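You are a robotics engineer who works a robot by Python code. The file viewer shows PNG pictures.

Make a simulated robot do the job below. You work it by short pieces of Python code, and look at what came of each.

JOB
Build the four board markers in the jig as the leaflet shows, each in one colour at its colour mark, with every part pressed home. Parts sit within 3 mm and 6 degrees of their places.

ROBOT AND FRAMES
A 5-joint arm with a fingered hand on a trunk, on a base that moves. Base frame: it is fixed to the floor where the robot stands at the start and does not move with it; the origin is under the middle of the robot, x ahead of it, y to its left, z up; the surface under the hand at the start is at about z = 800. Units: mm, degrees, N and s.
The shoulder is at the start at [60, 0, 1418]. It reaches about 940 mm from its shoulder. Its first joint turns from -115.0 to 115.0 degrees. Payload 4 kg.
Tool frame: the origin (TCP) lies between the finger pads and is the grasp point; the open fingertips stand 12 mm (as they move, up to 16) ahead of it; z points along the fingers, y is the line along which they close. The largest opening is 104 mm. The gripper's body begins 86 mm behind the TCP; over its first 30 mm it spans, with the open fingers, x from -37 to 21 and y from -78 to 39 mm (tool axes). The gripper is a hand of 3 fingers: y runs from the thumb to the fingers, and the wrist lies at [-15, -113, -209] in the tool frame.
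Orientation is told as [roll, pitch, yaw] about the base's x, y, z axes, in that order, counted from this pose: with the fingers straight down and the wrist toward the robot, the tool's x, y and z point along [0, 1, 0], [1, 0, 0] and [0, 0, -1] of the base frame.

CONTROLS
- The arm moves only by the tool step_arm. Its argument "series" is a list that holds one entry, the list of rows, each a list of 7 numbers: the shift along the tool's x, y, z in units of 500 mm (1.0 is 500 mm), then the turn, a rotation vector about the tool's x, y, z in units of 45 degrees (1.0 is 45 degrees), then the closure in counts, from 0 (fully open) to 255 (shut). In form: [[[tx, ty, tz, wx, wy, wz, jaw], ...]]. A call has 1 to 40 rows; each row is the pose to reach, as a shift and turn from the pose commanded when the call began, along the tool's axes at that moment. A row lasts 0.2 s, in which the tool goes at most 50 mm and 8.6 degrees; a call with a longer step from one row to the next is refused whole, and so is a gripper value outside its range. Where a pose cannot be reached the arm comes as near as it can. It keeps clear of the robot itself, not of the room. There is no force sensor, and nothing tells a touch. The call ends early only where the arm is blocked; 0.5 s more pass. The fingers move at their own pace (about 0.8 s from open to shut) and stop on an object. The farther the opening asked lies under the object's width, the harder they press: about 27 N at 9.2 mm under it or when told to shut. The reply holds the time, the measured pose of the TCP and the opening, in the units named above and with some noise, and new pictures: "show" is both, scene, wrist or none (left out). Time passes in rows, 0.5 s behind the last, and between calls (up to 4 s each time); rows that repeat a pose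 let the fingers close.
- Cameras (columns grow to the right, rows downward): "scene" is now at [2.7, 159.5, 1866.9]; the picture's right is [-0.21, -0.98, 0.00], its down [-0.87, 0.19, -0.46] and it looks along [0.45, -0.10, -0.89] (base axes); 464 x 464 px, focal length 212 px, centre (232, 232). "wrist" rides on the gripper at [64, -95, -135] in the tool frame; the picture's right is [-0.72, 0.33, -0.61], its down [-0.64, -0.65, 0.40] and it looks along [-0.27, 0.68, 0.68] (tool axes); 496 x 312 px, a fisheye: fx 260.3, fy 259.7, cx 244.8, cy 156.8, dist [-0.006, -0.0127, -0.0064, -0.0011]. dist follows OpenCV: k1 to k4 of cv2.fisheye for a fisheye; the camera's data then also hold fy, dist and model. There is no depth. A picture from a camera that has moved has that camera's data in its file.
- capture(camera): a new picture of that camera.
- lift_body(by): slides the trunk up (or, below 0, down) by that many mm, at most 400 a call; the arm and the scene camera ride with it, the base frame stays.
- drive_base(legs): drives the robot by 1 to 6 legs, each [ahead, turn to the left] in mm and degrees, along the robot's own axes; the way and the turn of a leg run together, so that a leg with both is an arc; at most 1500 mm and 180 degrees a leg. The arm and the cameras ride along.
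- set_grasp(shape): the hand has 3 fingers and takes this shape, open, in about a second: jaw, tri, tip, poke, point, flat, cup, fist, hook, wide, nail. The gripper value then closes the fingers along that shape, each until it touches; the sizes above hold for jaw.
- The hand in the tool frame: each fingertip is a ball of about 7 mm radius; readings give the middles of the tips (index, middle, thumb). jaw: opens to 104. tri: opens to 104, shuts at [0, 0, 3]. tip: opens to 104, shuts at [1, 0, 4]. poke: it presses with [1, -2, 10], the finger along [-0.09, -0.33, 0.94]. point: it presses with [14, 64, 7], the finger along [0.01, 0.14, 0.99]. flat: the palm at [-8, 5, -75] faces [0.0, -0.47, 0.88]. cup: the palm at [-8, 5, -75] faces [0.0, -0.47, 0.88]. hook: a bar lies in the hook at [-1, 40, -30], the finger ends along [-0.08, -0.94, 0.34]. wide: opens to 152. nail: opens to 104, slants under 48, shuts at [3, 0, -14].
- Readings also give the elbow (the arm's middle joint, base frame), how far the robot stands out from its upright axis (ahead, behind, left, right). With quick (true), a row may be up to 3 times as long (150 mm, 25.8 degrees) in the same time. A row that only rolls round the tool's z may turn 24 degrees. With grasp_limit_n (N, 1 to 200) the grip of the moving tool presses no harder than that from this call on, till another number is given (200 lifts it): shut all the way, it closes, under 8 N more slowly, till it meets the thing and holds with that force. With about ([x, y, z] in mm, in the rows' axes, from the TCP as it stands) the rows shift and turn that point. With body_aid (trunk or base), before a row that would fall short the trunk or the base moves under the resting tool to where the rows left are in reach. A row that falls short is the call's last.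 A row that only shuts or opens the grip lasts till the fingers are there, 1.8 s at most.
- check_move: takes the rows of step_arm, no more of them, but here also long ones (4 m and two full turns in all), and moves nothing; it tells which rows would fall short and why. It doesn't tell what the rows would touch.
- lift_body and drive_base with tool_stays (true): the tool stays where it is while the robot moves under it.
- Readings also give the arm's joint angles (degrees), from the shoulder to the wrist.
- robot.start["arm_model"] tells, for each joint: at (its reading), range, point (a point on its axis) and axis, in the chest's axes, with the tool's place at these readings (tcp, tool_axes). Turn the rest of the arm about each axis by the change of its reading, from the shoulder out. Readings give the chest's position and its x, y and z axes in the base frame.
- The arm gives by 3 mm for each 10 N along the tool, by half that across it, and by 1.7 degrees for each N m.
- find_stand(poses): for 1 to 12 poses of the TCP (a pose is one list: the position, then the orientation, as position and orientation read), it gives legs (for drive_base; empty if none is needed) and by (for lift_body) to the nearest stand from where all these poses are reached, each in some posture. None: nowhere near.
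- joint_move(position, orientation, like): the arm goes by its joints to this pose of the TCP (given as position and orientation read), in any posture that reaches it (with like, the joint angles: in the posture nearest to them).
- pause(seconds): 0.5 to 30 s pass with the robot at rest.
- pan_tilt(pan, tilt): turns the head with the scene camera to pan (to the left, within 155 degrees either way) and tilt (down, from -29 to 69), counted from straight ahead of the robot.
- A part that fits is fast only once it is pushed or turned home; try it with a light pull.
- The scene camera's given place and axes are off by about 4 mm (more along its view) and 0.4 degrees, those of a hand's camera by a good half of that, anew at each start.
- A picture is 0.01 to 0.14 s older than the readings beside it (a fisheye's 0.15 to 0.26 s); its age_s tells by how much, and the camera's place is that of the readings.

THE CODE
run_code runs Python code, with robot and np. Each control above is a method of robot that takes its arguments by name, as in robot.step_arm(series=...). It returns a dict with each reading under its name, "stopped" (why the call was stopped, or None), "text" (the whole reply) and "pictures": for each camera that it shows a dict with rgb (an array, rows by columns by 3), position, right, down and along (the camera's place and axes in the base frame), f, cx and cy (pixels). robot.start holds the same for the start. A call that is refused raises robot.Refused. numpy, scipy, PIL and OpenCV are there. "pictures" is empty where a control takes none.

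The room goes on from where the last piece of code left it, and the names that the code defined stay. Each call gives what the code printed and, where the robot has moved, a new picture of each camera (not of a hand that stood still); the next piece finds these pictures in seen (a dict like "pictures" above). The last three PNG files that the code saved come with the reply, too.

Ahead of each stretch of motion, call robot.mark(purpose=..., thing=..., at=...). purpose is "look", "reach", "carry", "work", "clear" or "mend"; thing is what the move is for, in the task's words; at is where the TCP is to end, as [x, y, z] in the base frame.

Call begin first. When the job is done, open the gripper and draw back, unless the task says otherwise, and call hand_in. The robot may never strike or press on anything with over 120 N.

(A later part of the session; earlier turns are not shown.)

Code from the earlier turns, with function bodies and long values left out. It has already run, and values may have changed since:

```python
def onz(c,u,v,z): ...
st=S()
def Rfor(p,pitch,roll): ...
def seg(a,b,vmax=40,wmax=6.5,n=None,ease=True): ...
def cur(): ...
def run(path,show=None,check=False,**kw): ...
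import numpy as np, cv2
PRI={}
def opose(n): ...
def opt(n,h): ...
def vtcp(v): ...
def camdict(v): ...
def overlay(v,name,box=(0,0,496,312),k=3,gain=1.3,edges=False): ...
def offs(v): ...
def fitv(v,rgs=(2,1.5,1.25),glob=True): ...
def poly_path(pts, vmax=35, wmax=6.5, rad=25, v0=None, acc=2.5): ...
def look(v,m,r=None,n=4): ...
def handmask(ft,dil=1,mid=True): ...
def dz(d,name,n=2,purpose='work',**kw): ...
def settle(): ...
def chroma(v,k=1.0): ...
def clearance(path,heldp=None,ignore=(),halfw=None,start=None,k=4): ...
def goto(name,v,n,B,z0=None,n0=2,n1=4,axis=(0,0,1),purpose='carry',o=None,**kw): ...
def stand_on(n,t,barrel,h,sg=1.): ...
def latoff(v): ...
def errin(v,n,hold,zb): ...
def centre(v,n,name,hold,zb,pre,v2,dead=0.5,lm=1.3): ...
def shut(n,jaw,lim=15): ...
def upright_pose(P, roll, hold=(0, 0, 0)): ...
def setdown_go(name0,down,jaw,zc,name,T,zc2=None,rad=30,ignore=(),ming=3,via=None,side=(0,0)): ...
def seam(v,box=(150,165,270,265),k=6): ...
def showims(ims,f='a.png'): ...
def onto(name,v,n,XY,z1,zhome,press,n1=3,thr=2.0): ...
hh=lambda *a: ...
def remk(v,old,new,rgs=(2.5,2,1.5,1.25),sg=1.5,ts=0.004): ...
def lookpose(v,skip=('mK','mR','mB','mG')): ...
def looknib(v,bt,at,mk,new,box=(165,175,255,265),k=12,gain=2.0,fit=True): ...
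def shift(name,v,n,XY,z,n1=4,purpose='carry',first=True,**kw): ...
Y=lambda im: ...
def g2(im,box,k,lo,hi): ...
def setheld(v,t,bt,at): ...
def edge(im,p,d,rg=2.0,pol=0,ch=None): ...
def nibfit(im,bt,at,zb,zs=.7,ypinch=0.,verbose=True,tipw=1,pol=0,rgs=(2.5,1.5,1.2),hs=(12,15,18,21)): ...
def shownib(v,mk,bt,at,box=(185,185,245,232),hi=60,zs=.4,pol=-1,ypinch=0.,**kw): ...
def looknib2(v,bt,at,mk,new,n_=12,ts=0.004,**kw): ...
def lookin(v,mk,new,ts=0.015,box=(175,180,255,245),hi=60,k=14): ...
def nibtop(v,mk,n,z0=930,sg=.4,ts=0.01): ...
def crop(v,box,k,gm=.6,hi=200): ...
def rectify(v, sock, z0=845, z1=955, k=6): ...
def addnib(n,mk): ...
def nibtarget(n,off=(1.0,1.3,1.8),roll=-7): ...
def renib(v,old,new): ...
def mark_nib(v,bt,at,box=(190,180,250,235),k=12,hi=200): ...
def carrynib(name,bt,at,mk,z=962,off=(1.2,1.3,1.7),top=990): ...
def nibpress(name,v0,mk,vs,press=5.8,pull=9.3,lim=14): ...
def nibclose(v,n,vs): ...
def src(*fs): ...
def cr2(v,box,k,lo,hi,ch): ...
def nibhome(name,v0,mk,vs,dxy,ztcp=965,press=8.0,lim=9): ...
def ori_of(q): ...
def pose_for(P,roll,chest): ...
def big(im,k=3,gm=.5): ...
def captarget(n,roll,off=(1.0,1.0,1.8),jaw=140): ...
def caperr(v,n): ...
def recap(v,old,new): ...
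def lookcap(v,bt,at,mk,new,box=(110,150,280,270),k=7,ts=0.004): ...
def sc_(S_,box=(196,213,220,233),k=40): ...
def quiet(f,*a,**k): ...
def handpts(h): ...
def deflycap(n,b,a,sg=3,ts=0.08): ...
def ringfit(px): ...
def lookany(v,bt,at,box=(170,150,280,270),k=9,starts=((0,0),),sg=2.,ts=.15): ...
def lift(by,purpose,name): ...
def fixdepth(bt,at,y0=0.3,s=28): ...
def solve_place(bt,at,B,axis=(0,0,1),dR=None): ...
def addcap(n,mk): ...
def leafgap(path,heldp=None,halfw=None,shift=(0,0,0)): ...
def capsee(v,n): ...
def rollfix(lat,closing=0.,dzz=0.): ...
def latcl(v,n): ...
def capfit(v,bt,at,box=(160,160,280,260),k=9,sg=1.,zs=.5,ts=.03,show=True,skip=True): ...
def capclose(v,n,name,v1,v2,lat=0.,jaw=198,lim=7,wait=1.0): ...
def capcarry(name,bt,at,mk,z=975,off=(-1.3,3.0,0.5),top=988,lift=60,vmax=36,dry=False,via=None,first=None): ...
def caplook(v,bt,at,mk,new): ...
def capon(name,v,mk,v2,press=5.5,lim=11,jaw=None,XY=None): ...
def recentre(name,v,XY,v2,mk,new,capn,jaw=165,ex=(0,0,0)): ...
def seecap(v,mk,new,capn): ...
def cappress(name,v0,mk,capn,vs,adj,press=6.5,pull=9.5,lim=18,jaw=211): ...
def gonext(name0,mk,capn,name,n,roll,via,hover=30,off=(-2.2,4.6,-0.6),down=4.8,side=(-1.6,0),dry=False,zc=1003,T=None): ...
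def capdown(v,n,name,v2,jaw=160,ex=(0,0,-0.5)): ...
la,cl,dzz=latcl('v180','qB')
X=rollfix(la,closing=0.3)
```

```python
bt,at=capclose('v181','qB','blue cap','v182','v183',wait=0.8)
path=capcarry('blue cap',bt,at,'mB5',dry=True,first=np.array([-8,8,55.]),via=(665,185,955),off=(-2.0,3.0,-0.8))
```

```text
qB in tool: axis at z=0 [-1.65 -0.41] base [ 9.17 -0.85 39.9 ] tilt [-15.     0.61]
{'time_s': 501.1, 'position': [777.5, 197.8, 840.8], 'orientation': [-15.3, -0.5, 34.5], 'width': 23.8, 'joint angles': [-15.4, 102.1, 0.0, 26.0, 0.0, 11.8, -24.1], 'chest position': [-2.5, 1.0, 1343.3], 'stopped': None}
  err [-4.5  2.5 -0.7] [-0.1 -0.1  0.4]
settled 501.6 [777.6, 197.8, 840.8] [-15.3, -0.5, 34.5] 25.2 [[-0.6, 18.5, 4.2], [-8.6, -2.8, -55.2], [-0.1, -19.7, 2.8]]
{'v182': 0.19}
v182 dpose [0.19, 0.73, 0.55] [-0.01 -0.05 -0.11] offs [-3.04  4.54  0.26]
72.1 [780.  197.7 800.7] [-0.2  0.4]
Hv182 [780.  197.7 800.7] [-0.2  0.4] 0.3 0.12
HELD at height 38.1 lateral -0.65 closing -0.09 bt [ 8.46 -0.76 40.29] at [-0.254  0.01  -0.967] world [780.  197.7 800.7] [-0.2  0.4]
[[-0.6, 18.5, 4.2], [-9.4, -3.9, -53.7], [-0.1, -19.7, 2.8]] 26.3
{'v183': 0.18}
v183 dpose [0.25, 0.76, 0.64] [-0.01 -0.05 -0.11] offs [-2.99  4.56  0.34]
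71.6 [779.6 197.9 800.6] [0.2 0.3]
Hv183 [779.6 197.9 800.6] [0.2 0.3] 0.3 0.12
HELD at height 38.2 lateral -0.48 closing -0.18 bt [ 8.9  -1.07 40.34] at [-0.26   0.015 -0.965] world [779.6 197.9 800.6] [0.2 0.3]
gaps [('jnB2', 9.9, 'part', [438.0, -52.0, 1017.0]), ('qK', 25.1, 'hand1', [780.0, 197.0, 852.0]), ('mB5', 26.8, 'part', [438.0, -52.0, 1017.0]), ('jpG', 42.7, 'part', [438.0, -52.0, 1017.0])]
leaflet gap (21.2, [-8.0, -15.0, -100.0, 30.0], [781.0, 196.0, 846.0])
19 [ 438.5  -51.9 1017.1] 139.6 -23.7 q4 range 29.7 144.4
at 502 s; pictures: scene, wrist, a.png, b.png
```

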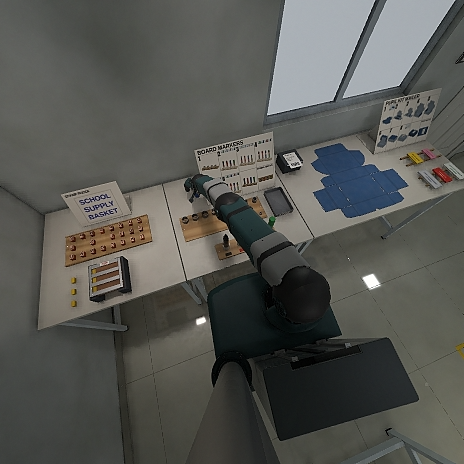

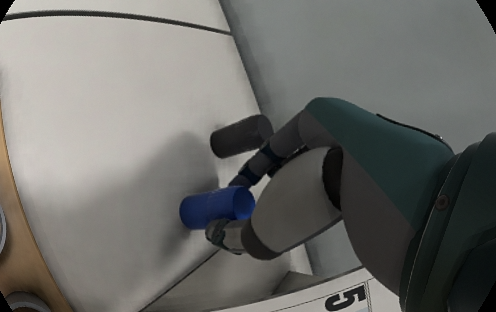

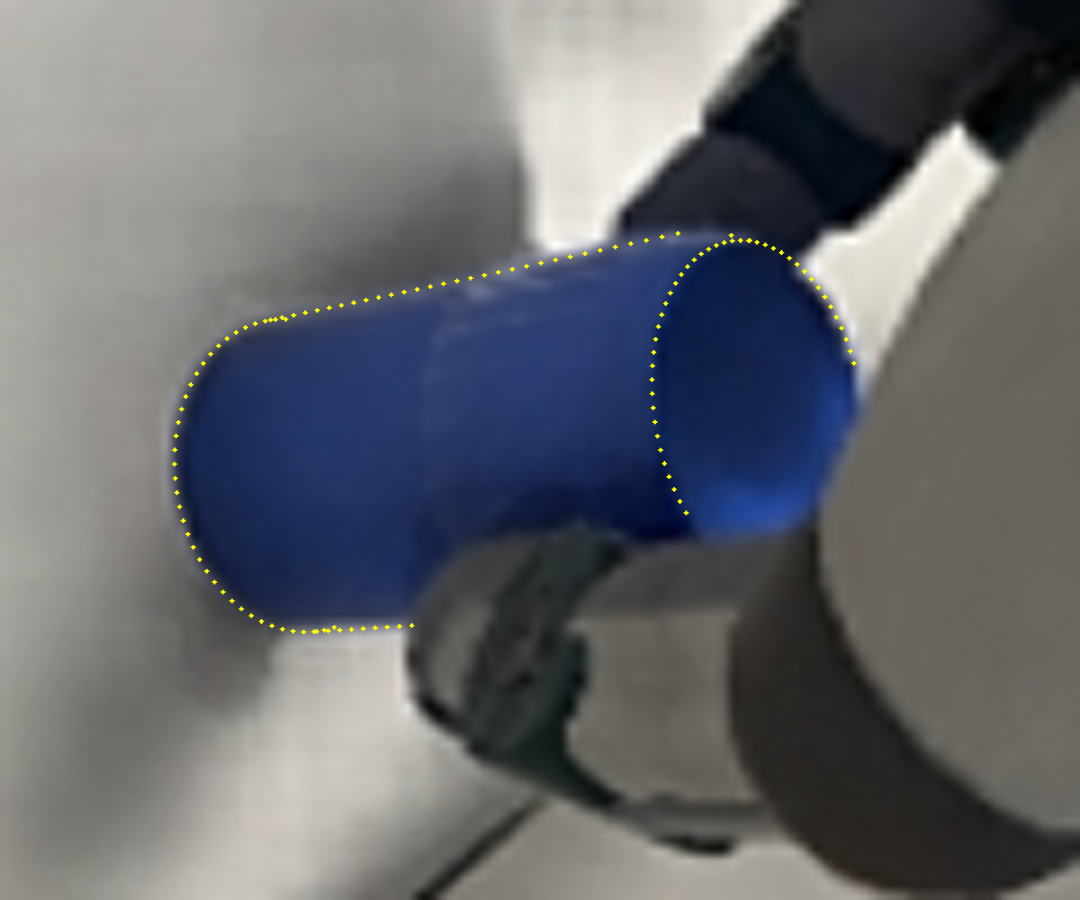

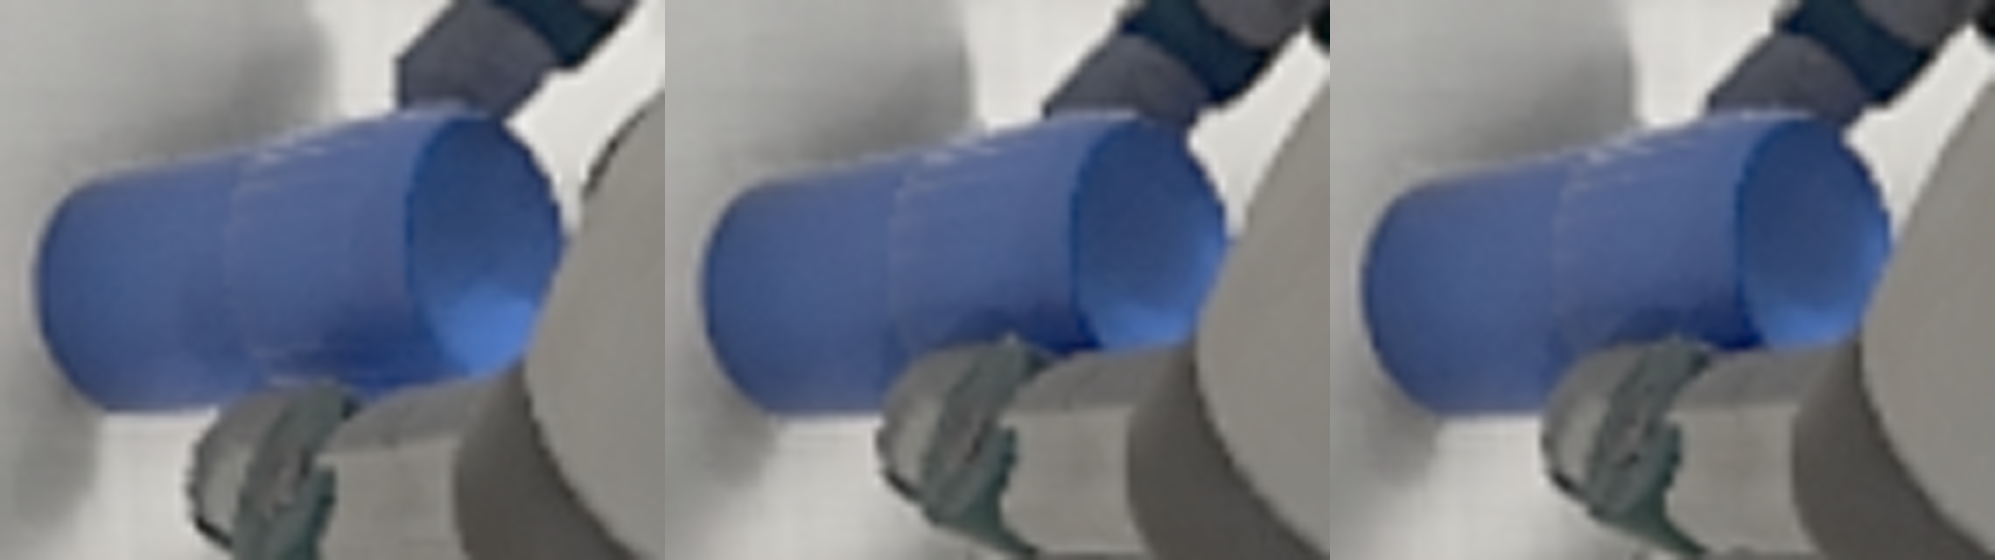

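```python
capcarry('blue cap',bt,at,'mB5',first=np.array([-8,8,55.]),via=(665,185,955),off=(-2.6,2.6,-0.9)); settle()
bt,at=caplook('v184',bt,at,'mB5','mB6')
```

```text
gaps [('jnB2', 10.0, 'part', [439.0, -52.0, 1017.0]), ('qK', 25.1, 'hand1', [780.0, 197.0, 852.0]), ('mB5', 26.9, 'part', [439.0, -52.0, 1017.0]), ('jpG', 43.0, 'part', [439.0, -52.0, 1017.0])]
leaflet gap (21.2, [-8.0, -15.0, -100.0, 30.0], [781.0, 196.0, 846.0])
19 [ 439.1  -51.5 1017.2] 139.6 -23.7 q4 range 29.7 144.3
{'time_s': 506.7, 'position': [436.9, -49.4, 1015.5], 'orientation': [-14.9, -0.7, 11.2], 'width': 21.8, 'joint angles': [7.5, 40.7, 0.0, 143.6, 0.0, -44.5, -23.5], 'chest position': [-2.6, 1.0, 1343.3], 'stopped': None}
  err [-2.2  2.1 -1.7] [0.2 0.2 0.2]
settled 507.2 [436.9, -49.3, 1015.3] [-14.9, -0.7, 11.2] 21.8 [[-0.6, 18.5, 4.2], [-7.6, -3.8, -49.0], [-0.6, -21.2, 2.2]]
{'v184': 0.25}
v184 dpose [-0.23, 0.3, -0.21] [-0.05 -0.06 -0.05] offs [-2.45  3.02 -1.8 ]
76.6 [436.  -50.9 973.8] [0.7 0.5]
Hv184 [436.  -51.  973.8] [0.7 0.5] 0.28 0.2
HELD at height 38.5 lateral -0.63 closing -0.26 bt [ 8.43 -1.63 40.73] at [-0.25   0.028 -0.968] world [436.  -51.  973.8] [0.7 0.5]
mB6 [436.  -50.5 812.6] [-0.1 -0.1] 0.41 0.33
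mB6 top [435.79 -50.72 948.99]
err [ 0.22 -0.26 24.83] offs [-2.45  3.02 -1.8 ]
at 507 s; pictures: scene, wrist, a.png
```

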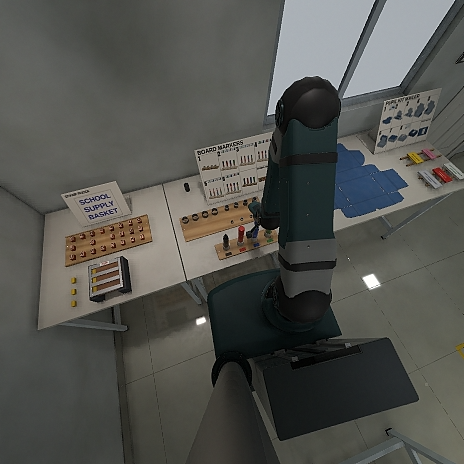

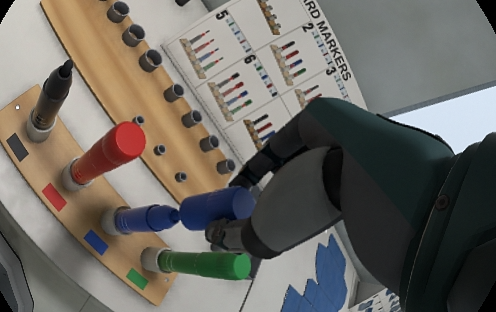

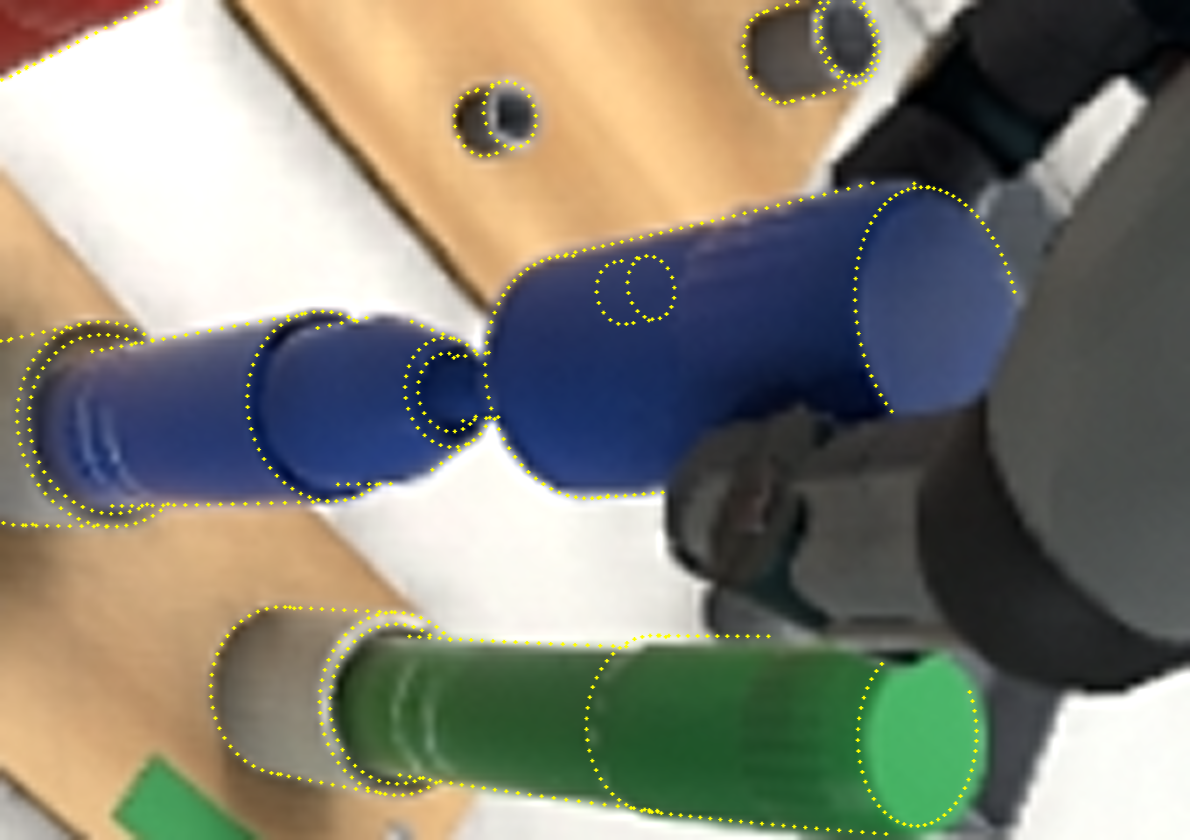

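```python
def capon(name,v,mk,bt,at,vs,press=7.5,pull=10.,lim=18,jaw=211,ex=(-0.4,0)):
    B0=opose('H'+v)[0]; M_=opt(mk,136.4); d=np.r_[(M_-B0)[:2]+ex,921.2-B0[2]]; j=st.jaw; print('corr',d.round(2))
    A=(st.p+[d[0],d[1],-14],st.pitch,st.roll,j); B=(st.p+d+[0,0,1.5],st.pitch,st.roll,j); C_=(st.p+d-[0,0,press],st.pitch,st.roll,jaw); e0=st.last['position'][2]-st.p[2]
    robot.mark(purpose='carry',thing=name,at=B[0].tolist()); r=run(poly_path([cur(),A,B],vmax=11,rad=8,acc=2)); e1=r['position'][2]-st.p[2]
    if e1-e0>3.4: print('resistance'); return bt,at
    robot.mark(purpose='work',thing=name,at=C_[0].tolist()); B2=B[:3]+(jaw,); r=run([B2]+seg(B2,C_,n=3),grasp_limit_n=lim); print('give',r['position'][2]-st.p[2]-e1,r['fingertips']); settle()
    b,a=capfit(vs[0],bt+2*at,at,zs=1.5,sg=1.2,show=False); print('tcp',vtcp(vs[0])[0].round(1),offs(vs[0]).round(1))
    dz(pull,name,n=3); settle(); b,a=capfit(vs[1],b,a,zs=1.5,sg=1.2); print('tcp',vtcp(vs[1])[0].round(1))
    showims([rectify(u,mk,k=7) for u in (v,*vs)],'b.png'); return b,a
bt,at=capon('blue cap','v184','mB6',bt,at,('v185','v186'))
```

```text
corr [ -0.62   0.26 -52.62]
{'time_s': 508.9, 'position': [435.2, -48.3, 962.9], 'orientation': [-14.9, -0.7, 11.2], 'width': 21.3, 'joint angles': [7.4, 51.8, 0.0, 139.2, 0.0, -51.2, -23.5], 'chest position': [-2.6, 0.9, 1343.3], 'stopped': None}
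  err [-3.2  3.  -3.2] [0.2 0.2 0.2]
{'time_s': 510.4, 'position': [435.4, -49.1, 960.0], 'orientation': [-15.1, -1.1, 11.3], 'width': 21.9, 'joint angles': [7.4, 52.9, 0.0, 138.7, 0.0, -52.2, -23.4], 'chest position': [-3.1, -0.6, 1344.1], 'stopped': None}
  err [-3.   2.2  2.9] [ 0.  -0.2  0.3]
give 6.100000000000023 [[-0.2, 16.7, 4.0], [-8.4, -2.2, -57.6], [-0.8, -18.3, 3.0]]
settled 511.0 [435.3, -49.0, 959.9] [-15.1, -1.1, 11.3] 21.6 [[-0.2, 16.7, 4.0], [-7.2, -1.7, -57.3], [-0.8, -18.3, 3.0]]
{'v185': 0.22}
v185 dpose [-0.3, 0.96, -0.09] [-0.03 -0.06 -0.08] offs [-2.22  3.57  2.99]
72.2 [436.7 -51.  920.7] [0.8 0.7]
Hv185 [436.9 -51.1 920.6] [0.7 0.8] 0.4 0.27
HELD at height 36.4 lateral -1.61 closing 0.74 bt [ 6.86 -0.84 38.95] at [-0.248  0.035 -0.968] world [436.9 -51.1 920.6] [0.7 0.8]
tcp [436.2 -47.7 960. ] [-2.2  3.6  3. ]
{'time_s': 511.9, 'position': [438.3, -48.4, 964.9], 'orientation': [-14.8, -0.9, 11.2], 'width': 21.5, 'joint angles': [7.4, 51.7, 0.0, 139.2, 0.0, -51.3, -23.4], 'chest position': [-1.4, -0.7, 1343.5], 'stopped': None}
  err [-0.1  2.9 -2.2] [0.3 0.  0.2]
[[-0.2, 16.7, 4.0], [-7.2, -1.7, -57.3], [0.1, -17.6, 3.2]]
settled 512.5 [438.2, -48.3, 964.8] [-14.8, -0.9, 11.2] 21.5 [[-0.2, 16.7, 4.0], [-7.2, -1.7, -57.3], [0.1, -17.6, 3.2]]
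{'v186': 0.2}
v186 dpose [-1.11, 0.83, -0.1] [-0.1  -0.07 -0.01] offs [-1.8   3.45 -2.33]
66.2 [437.6 -50.6 923.5] [0.1 0.9]
Hv186 [437.7 -50.6 923.3] [0.1 1. ] 0.38 0.26
HELD at height 38.4 lateral -0.83 closing 0.92 bt [ 7.81 -0.22 40.79] at [-0.24   0.022 -0.971] world [437.7 -50.6 923.3] [0.1 1. ]
tcp [436.6 -47.8 964.7]
at 512 s; pictures: scene, wrist, a.png, b.png
```

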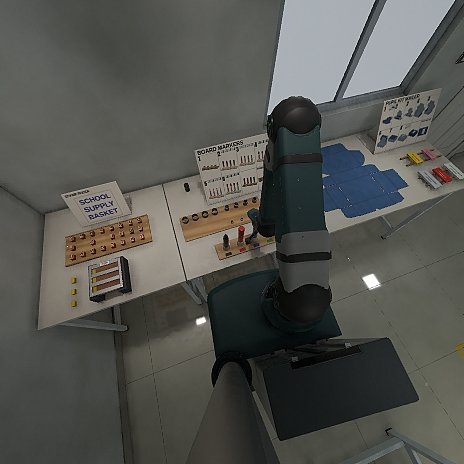

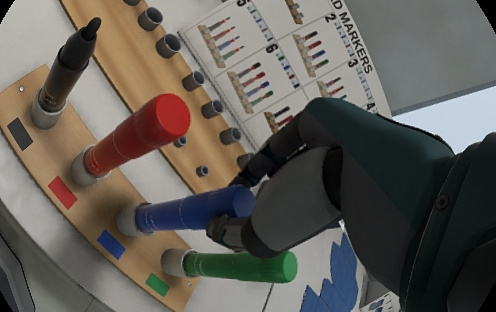

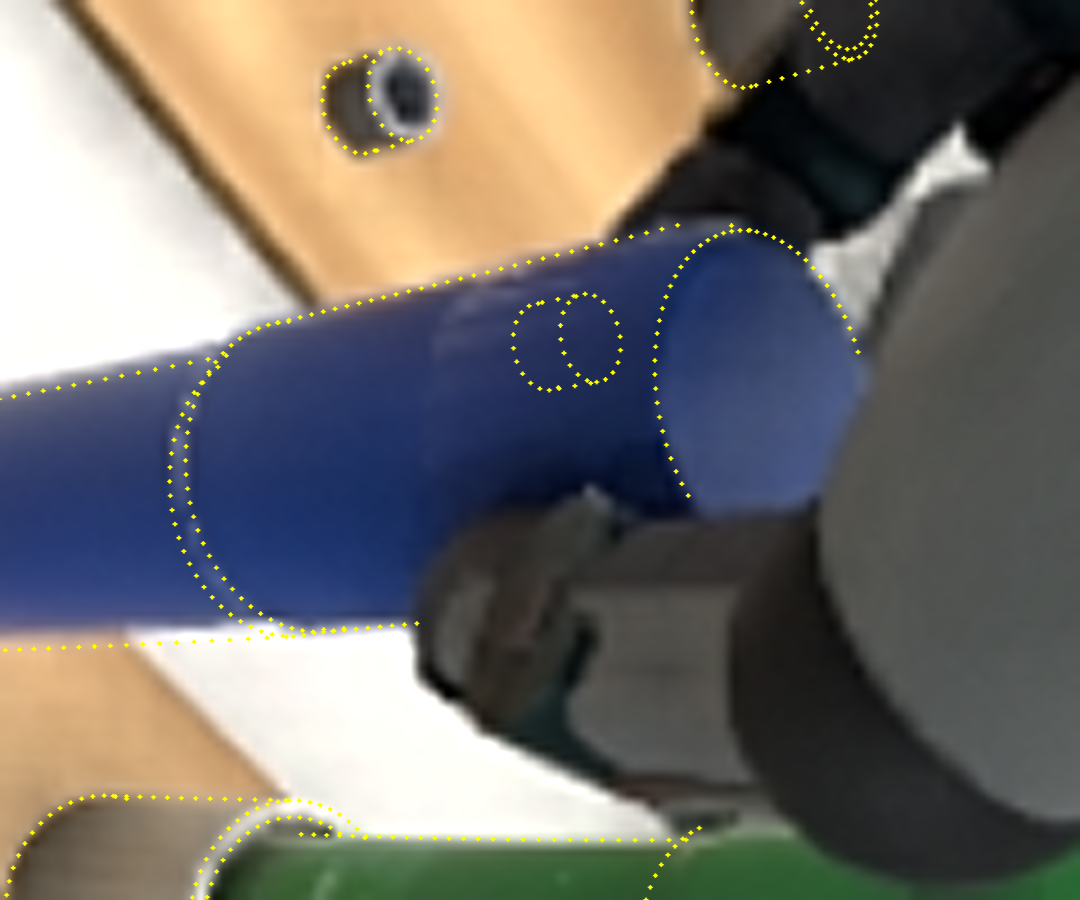

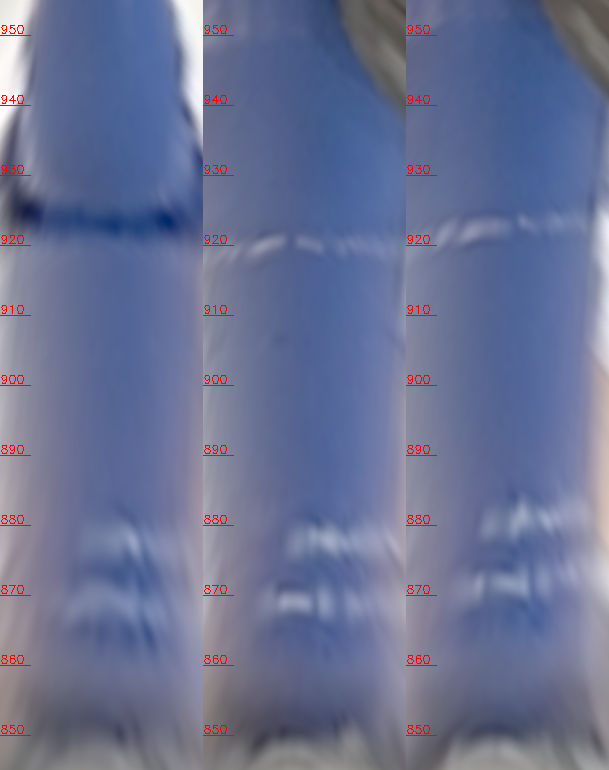

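```python
cd=camdict('v179')
for u,w_ in ((650,145),(690,270),(610,0)): print('table back edge',onz(cd,u/3,w_/3,800.5).round())
DZ=150.; ch_save=st.chest.copy(); off=np.array([-3.3,4.8,0.3])
st.chest=ch_save-[0,0,DZ]; T=captarget('qK',-45,off=off,jaw=138); print(T,Rfor(*T[:3])[1].round()); leafgap([T],shift=off); clearance([T],start=T,k=3); st.chest=ch_save.copy()
T2=(T[0]+[0,0,DZ],)+T[1:]
p0=st.p+[-1.2,0,-4.8]; j=st.jaw; rel=[(p0,st.pitch,st.roll,190),(p0+[0,0,1],st.pitch,st.roll,160)]; H_=(T2[0]+[0,0,36],)+T2[1:]
pts=[rel[-1],(np.r_[p0[:2],1008],st.pitch,st.roll,150),(np.array([690,215,1025.]),T[1]+1,T[2]+3,138),H_]
path=poly_path(pts,vmax=42,rad=[16,90],acc=3.5); addcap('jpB','mB5'); ap=[(x[0]+off,)+x[1:] for x in path]; clearance(ap[3:],start=ap[2],k=4); leafgap(ap)
for h in (40,80,120,150): leafgap([H_],shift=off-[0,0,h])
print(len(path),np.array([Rfor(*x[:3])[1][[1,3,5]] for x in path]).round().T)
```

```text
table back edge [908. 391. 800.]
table back edge [916. 328. 800.]
table back edge [903. 478. 800.]
(array([836.10919146, 245.32363329, 840.67085304]), np.float64(133.18662198148095), -45, 138) [-19.  87.   0.  33.   0.  13. -45.]
leaflet gap (58.1, [-11.0, -50.0, -128.0, 33.0], [836.0, 245.0, 841.0])
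gaps [('qK', 8.2, 'hand0', [836.0, 245.0, 841.0]), ('hbG', 79.2, 'hand16', [836.0, 245.0, 841.0]), ('hbR', 86.1, 'hand16', [836.0, 245.0, 841.0])]
gaps [('jpB', 26.5, 'hand7', [456.0, -23.0, 1010.0]), ('jnB2', 36.1, 'hand7', [456.0, -23.0, 1010.0]), ('jpR', 37.4, 'hand7', [483.0, 5.0, 1012.0]), ('jnR2', 50.0, 'hand7', [483.0, 5.0, 1012.0])]
leaflet gap (54.3, [0.0, -30.858823529411765, 3.0, 7.5], [833.0, 250.0, 1027.0])
leaflet gap (53.0, [0.0, -30.858823529411765, 3.0, 7.5], [836.0, 245.0, 1027.0])
leaflet gap (53.2, [0.0, -37.858823529411765, -15.0, 9.5], [836.0, 245.0, 1027.0])
leaflet gap (60.2, [0.0, -37.858823529411765, -15.0, 9.5], [836.0, 245.0, 1027.0])
leaflet gap (65.0, [-11.0, -50.0, -128.0, 33.0], [836.0, 245.0, 1027.0])
17 [[ 51.  47.  42.  42.  43.  44.  45.  47.  49.  51.  55.  58.  63.  69.  75.  79.  81.]
 [140. 142. 142. 139. 134. 130. 124. 118. 112. 105.  97.  88.  77.  64.  52.  43.  39.]
 [-51. -49. -45. -42. -39. -36. -32. -29. -25. -21. -17. -12.  -6.   1.   7.  11.  13.]]
at 512 s; pictures: none, as the robot has not moved
```

```python
robot.mark(purpose='work',thing='blue cap',at=p0.tolist()); run(seg(cur(),(p0,st.pitch,st.roll,j),n=2))
robot.mark(purpose='clear',thing='blue cap',at=np.r_[p0[:2],1008].tolist()); run(rel)
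robot.mark(purpose='reach',thing='black cap',at=T[0].tolist()); run(path)
def lift(by,purpose,name):
    c0=np.array(st.last['chest position']); robot.mark(purpose=purpose,thing=name,at=(st.p+[0,0,by]).tolist()); r=robot.lift_body(by=float(by)); st.last=r; print(r['stopped']); r=settle()
    d=np.array(r['chest position'])-c0; print('chest moved',d.round(1),r['trunk travel left (down, up)']); st.p=st.p+[0,0,d[2]]; st.chest=st.chest+[0,0,d[2]]; return r
print(st.last['position'])
assert abs(st.last['position'][2]-H_[0][2])<6
lift(-DZ,'reach','black cap')
def capsee(v,n,wait=True):
    if wait: settle()
    look(v,handmask(st.last['fingertips']),n=6)
    for i in range(3): PRI[f'{v}.t{i}']=(0,1.0)
    chroma(v,.8); fitv(v,(2.5,1.75,1.25),glob=False); chroma(v,.5); overlay(v,'a.png',(150,140,290,270),8,1.5); return caperr(v,n)
d=capsee('v187','qK',False); overlay('v187','b.png')
```

```text
{'time_s': 513.3, 'position': [434.8, -47.4, 961.6], 'orientation': [-14.9, -1.0, 11.2], 'width': 21.6, 'joint angles': [7.5, 52.6, 0.0, 139.1, 0.0, -52.1, -23.5], 'chest position': [-1.6, -0.6, 1343.7], 'stopped': None}
  err [-2.4  3.9 -0.7] [ 0.2 -0.1  0.2]
{'time_s': 514.6, 'position': [434.7, -47.1, 961.5], 'orientation': [-14.8, -0.9, 11.2], 'width': 38.1, 'joint angles': [7.4, 52.5, 0.0, 139.1, 0.0, -51.9, -23.5], 'chest position': [-1.5, -0.7, 1343.6], 'stopped': None}
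  err [-2.5  4.2 -1.8] [0.3 0.  0.2]
{'time_s': 518.6, 'position': [830.6, 250.7, 1025.1], 'orientation': [-30.8, 0.0, 53.2], 'width': 47.5, 'joint angles': [-18.9, 81.2, 0.0, 38.9, 0.0, 13.2, -44.7], 'chest position': [-1.4, -0.6, 1343.6], 'stopped': None}
  err [-5.5  5.4 -1.6] [0.1 0.2 0.3]
[830.6, 250.7, 1025.1]
None
settled 521.6 [830.8, 251.1, 877.9] [-30.9, -0.1, 53.2] 47.5 [[0.5, 31.1, 4.0], [-9.5, -3.4, -47.2], [-0.1, -32.7, 2.6]]
chest moved [  -0.5    1.9 -152.1] [-704.0, 286.0]
{'v187': 0.18}
v187 dpose [0.67, 0.61, 0.25] [0.01 0.   0.  ] offs [-3.45  7.36  2.53]
err world [  0.16  -2.57 -36.12] lateral -1.67 closing -1.96
at 522 s; pictures: scene, wrist, a.png, b.png
```

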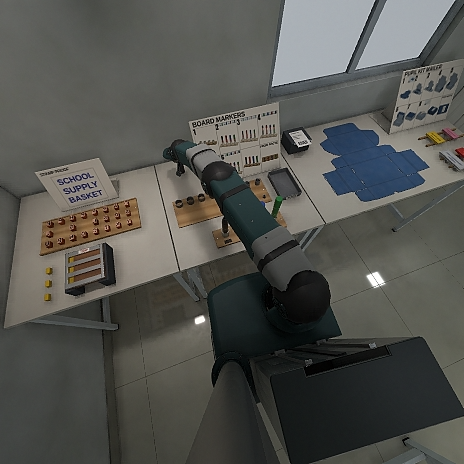

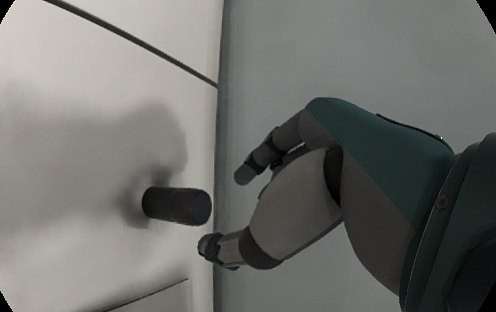

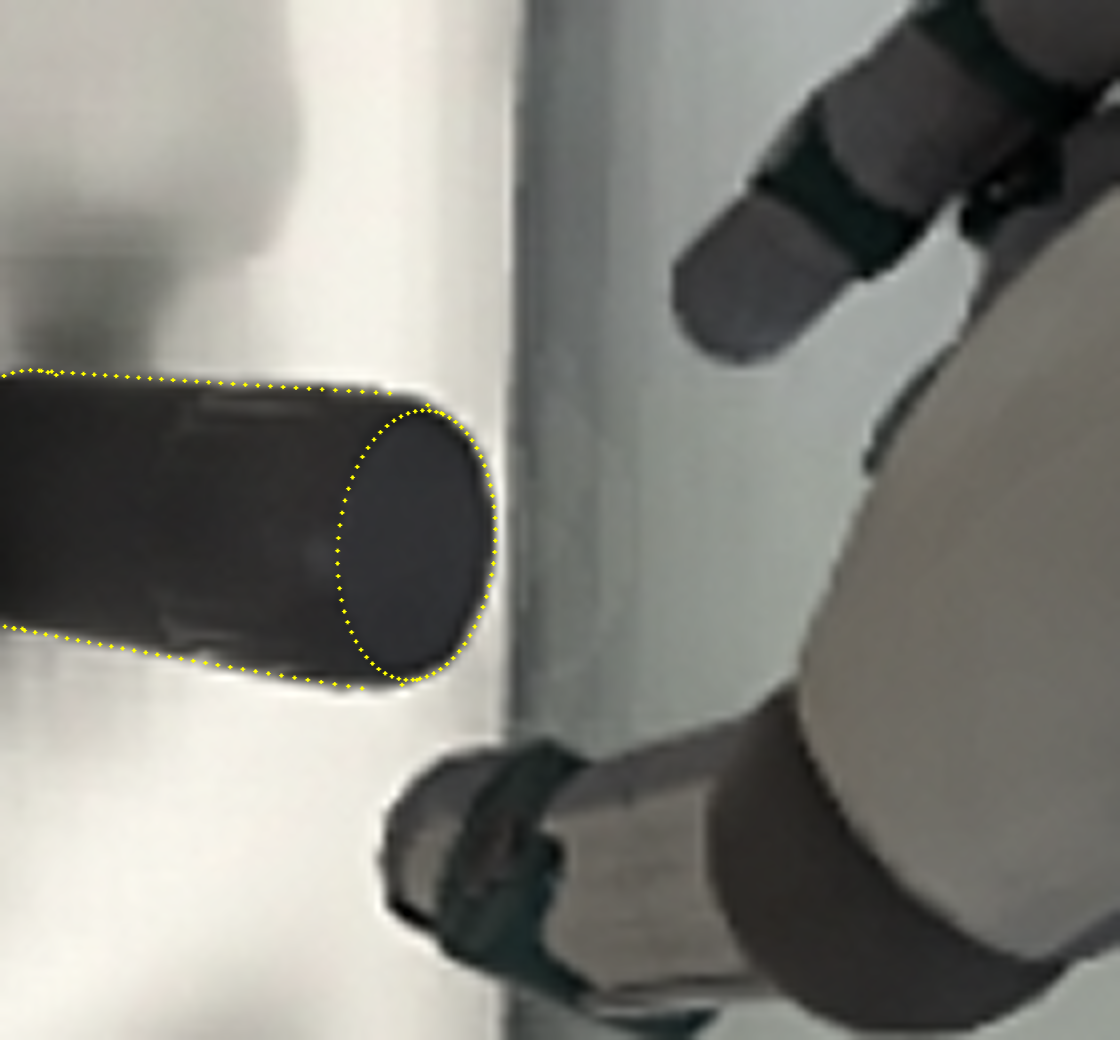

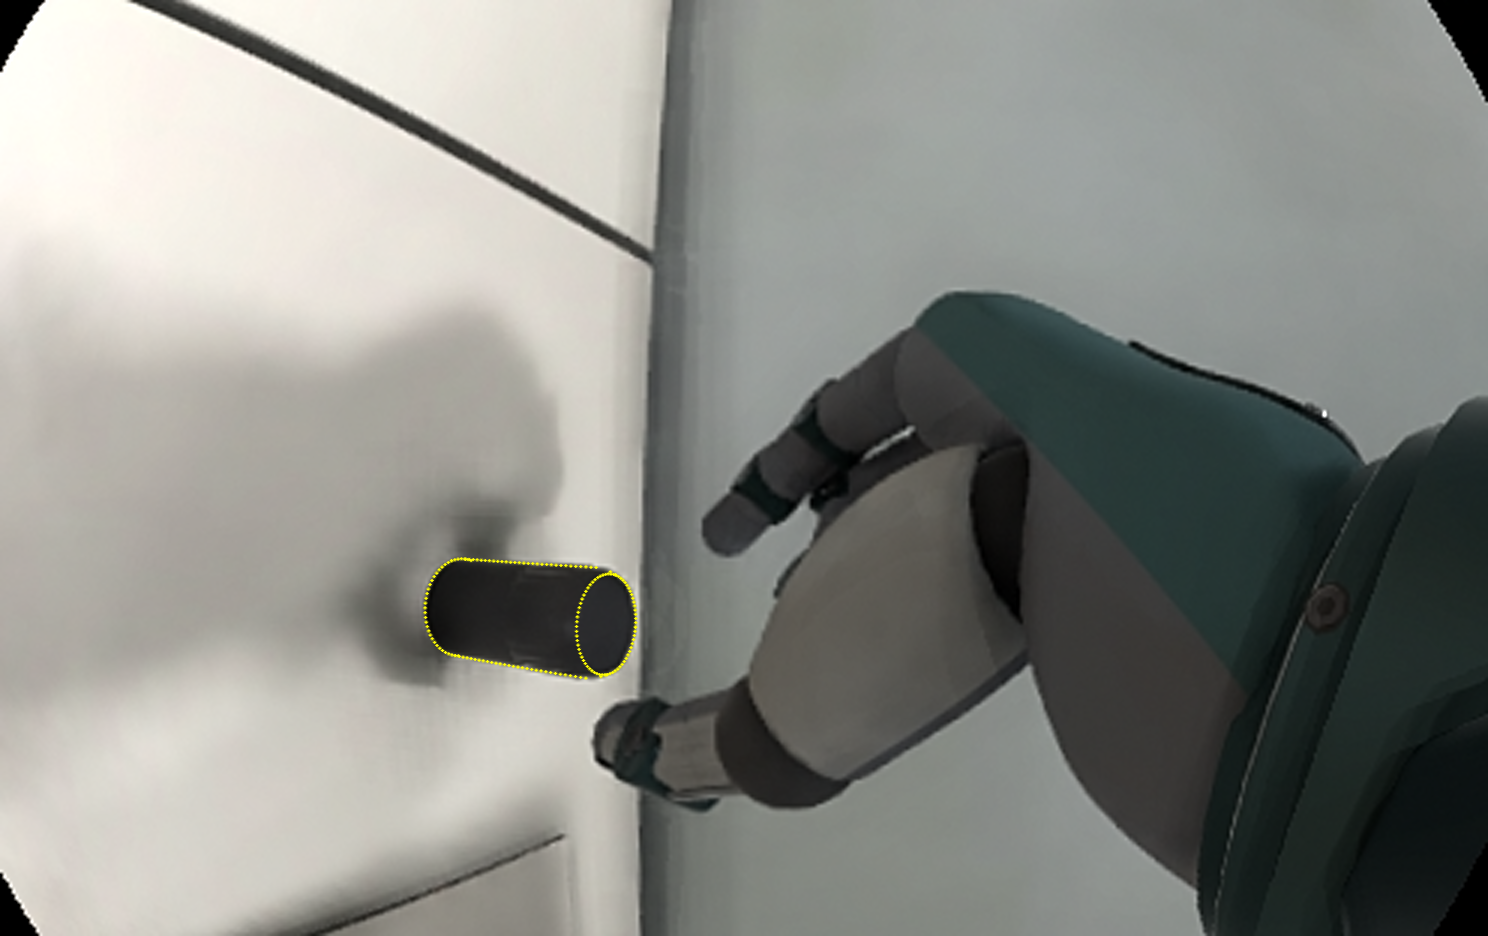

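```python
d=capdown('v187','qK','black cap','v188',ex=(-0.3,1.2,0.8),jaw=158)
```

```text
err world [  0.16  -2.57 -36.12] lateral -1.67 closing -1.96
gaps [('qK', 4.3, 'hand7', [833.0, 251.0, 844.0]), ('hbG', 79.6, 'hand16', [833.0, 251.0, 842.0]), ('hbR', 84.4, 'hand16', [833.0, 251.0, 842.0])]
leaflet gap (58.9, [-11.0, -50.0, -128.0, 33.0], [833.0, 251.0, 842.0])
{'time_s': 522.8, 'position': [830.4, 249.7, 842.0], 'orientation': [-30.9, -0.1, 53.2], 'width': 39.7, 'joint angles': [-18.8, 86.3, 0.0, 34.2, 0.0, 12.7, -44.8], 'chest position': [-1.9, 1.3, 1191.5], 'stopped': None}
  err [-5.6  5.7  2.8] [0.2 0.  0.4]
settled 523.3 [830.4, 249.6, 842.4] [-31.0, -0.1, 53.2] 39.6 [[0.1, 26.7, 3.7], [-9.5, -3.4, -47.2], [-0.1, -28.0, 2.8]]
{'v188': 0.2}
v188 dpose [0.05, 0.64, 0.17] [ 0.05 -0.    0.  ] offs [-4.54  7.13  3.15]
err world [ 1.38 -0.97 -1.42] lateral -1.68 closing 0.05
at 523 s; pictures: scene, wrist, a.png
```

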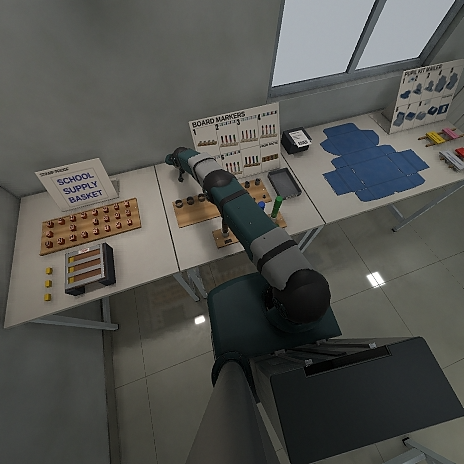

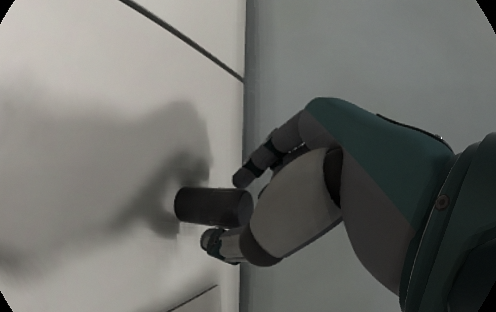

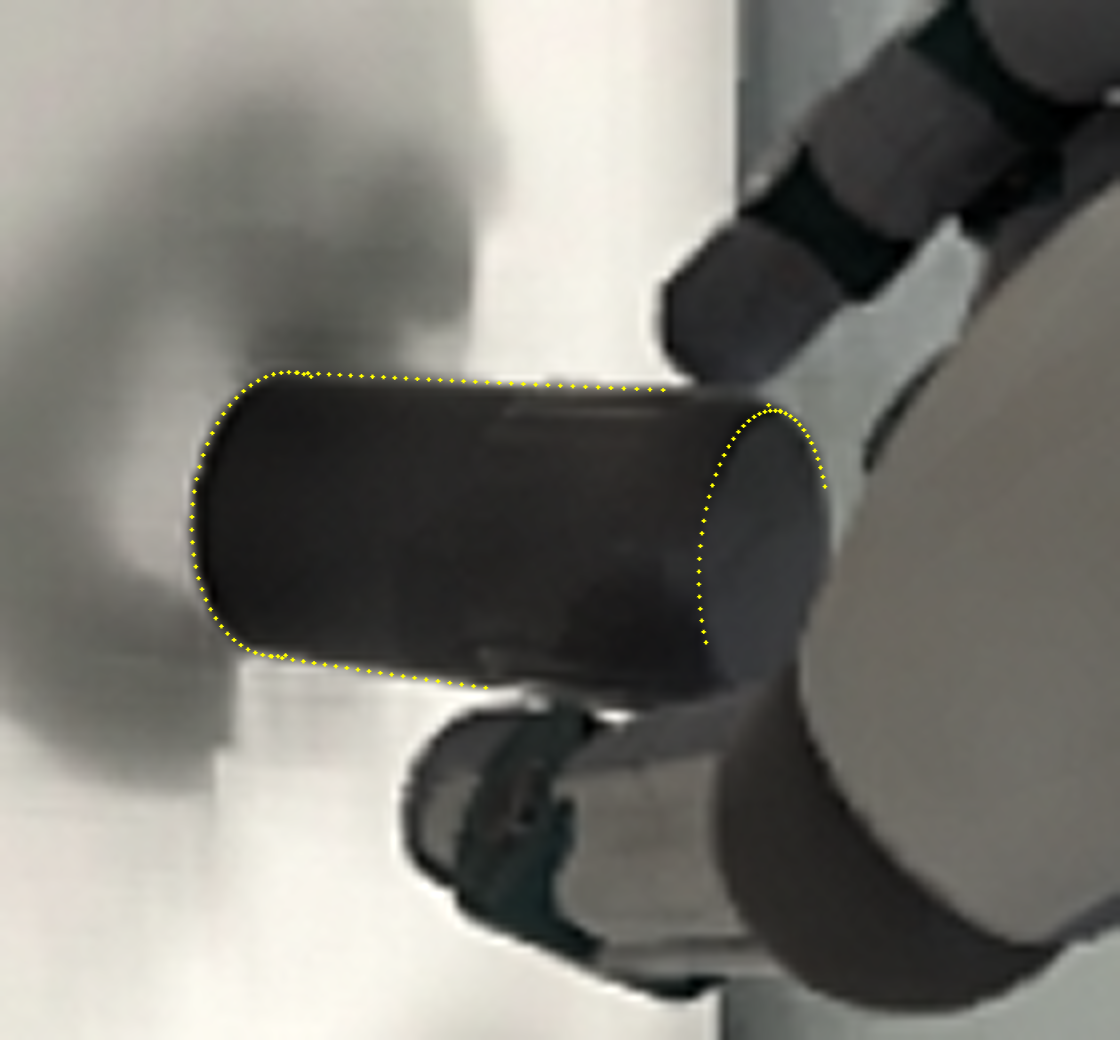

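```python
la,cl,dzz=latcl('v188','qK'); X=rollfix(la+0.3,closing=0.0,dzz=-0.5)
robot.mark(purpose='reach',thing='black cap',at=X[0].tolist()); run([X+(169,)]*2); d=capsee('v189','qK')
```

```text
roll step -2.17 moves [ 0.85 -1.17  0.47]
{'time_s': 524.2, 'position': [832.1, 249.7, 842.4], 'orientation': [-32.3, 0.7, 54.6], 'width': 31.3, 'joint angles': [-18.8, 86.4, 0.0, 34.1, 0.0, 12.6, -46.9], 'chest position': [-2.0, 1.3, 1191.5], 'stopped': None}
  err [-4.7  6.9  3.2] [ 0.2 -0.1  0.3]
settled 524.7 [832.1, 249.7, 842.4] [-32.3, 0.7, 54.6] 32.2 [[-0.7, 24.5, 4.6], [-8.9, -3.9, -47.4], [-0.5, -25.2, 2.9]]
{'v189': 0.15}
v189 dpose [0.08, 0.45, 0.45] [ 0.   -0.01  0.  ] offs [-4.2   7.47  3.13]
err world [ 0.19 -0.14 -1.37] lateral -0.24 closing 0.00
at 525 s; pictures: scene, wrist, a.png
```

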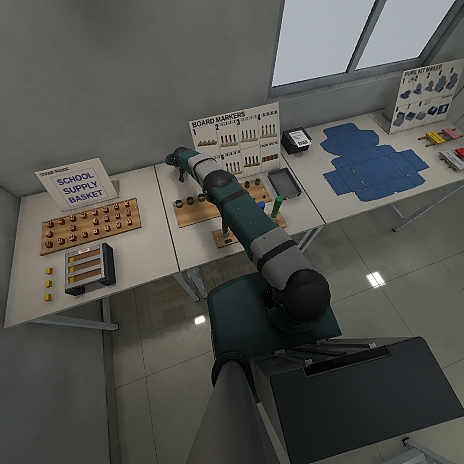

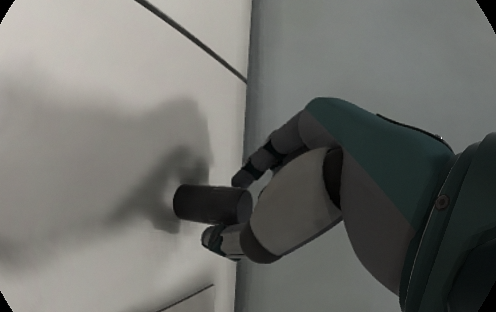

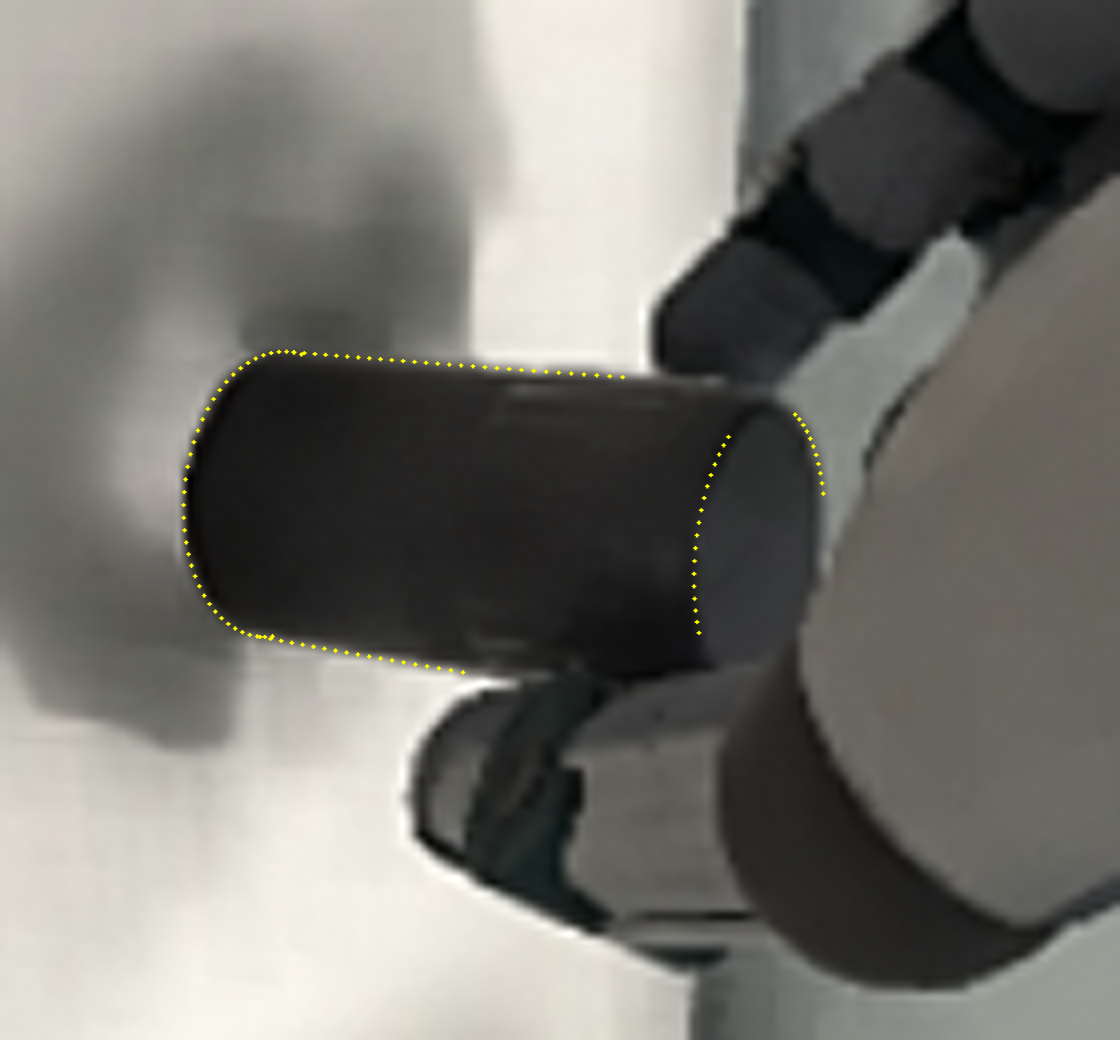

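```python
bt,at=capclose('v189','qK','black cap','v190','v191',wait=0.8)
ch_save=st.chest.copy()
for up in (190,205,220):
    st.chest=ch_save+[0,0,up]
    for z in (921,975,990):
        p,pi,ro=solve_place(bt,at,np.r_[opt('mK14',136.4)[:2],z]); print(up,z,Rfor(p+[2.5,-3,1],pi,ro)[1].round(1))
st.chest=ch_save.copy()
```

```text
qK in tool: axis at z=0 [-2.95 -0.35] base [20.14  0.2  36.76] tilt [-30.48  -0.72]
{'time_s': 526.2, 'position': [832.1, 249.7, 842.3], 'orientation': [-32.3, 0.7, 54.6], 'width': 23.2, 'joint angles': [-18.8, 86.4, 0.0, 34.1, 0.0, 12.6, -46.9], 'chest position': [-1.9, 1.3, 1191.5], 'stopped': None}
  err [-4.7  6.9  3.1] [ 0.2 -0.1  0.3]
settled 526.7 [832.1, 249.7, 842.4] [-32.3, 0.7, 54.6] 23.2 [[-0.1, 19.0, 4.2], [-8.8, -3.4, -52.8], [0.6, -19.4, 3.7]]
{}
v190 dpose [0.0, 0.0, 0.0] [0. 0. 0.] offs [-4.31  7.02  2.69]
79.5 [834.5 247.6 800.3] [0.6 0.9]
Hv190 [834.5 247.6 800.3] [0.8 0.8] 0.35 0.1
HELD at height 39.1 lateral -0.77 closing 0.45 bt [19.65 -0.09 36.76] at [-0.534  0.006 -0.845] world [834.5 247.6 800.3] [0.8 0.8]
[[-0.1, 19.0, 4.2], [-9.2, -4.2, -51.7], [-0.3, -20.1, 2.7]] 24.0
{}
v191 dpose [0.0, 0.0, 0.0] [0. 0. 0.] offs [-4.32  6.98  2.61]
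84.9 [834.5 248.2 799.7] [0.  0.3]
Hv191 [834.6 248.2 799.7] [-0.   0.4] 0.33 0.1
HELD at height 39.6 lateral -0.18 closing 0.50 bt [20.16  0.47 37.06] at [-0.528 -0.007 -0.849] world [834.6 248.2 799.7] [-0.   0.4]
190 921 [-17.3  64.5   0.  137.8   0.  -69.2 -46.2]
190 975 [-17.3  53.1   0.  144.4   0.  -64.5 -46.2]
190 990 [-17.3  49.8   0.  146.    0.  -62.8 -46.2]
205 921 [-17.3  67.4   0.  135.8   0.  -70.1 -46.2]
205 975 [-17.3  56.4   0.  142.7   0.  -66.1 -46.2]
205 990 [-17.3  53.1   0.  144.4   0.  -64.5 -46.2]
220 921 [-17.3  70.2   0.  133.7   0.  -70.8 -46.2]
220 975 [-17.3  59.6   0.  140.9   0.  -67.4 -46.2]
220 990 [-17.3  56.4   0.  142.7   0.  -66.1 -46.2]
at 527 s; pictures: scene, wrist, a.png, b.png
```

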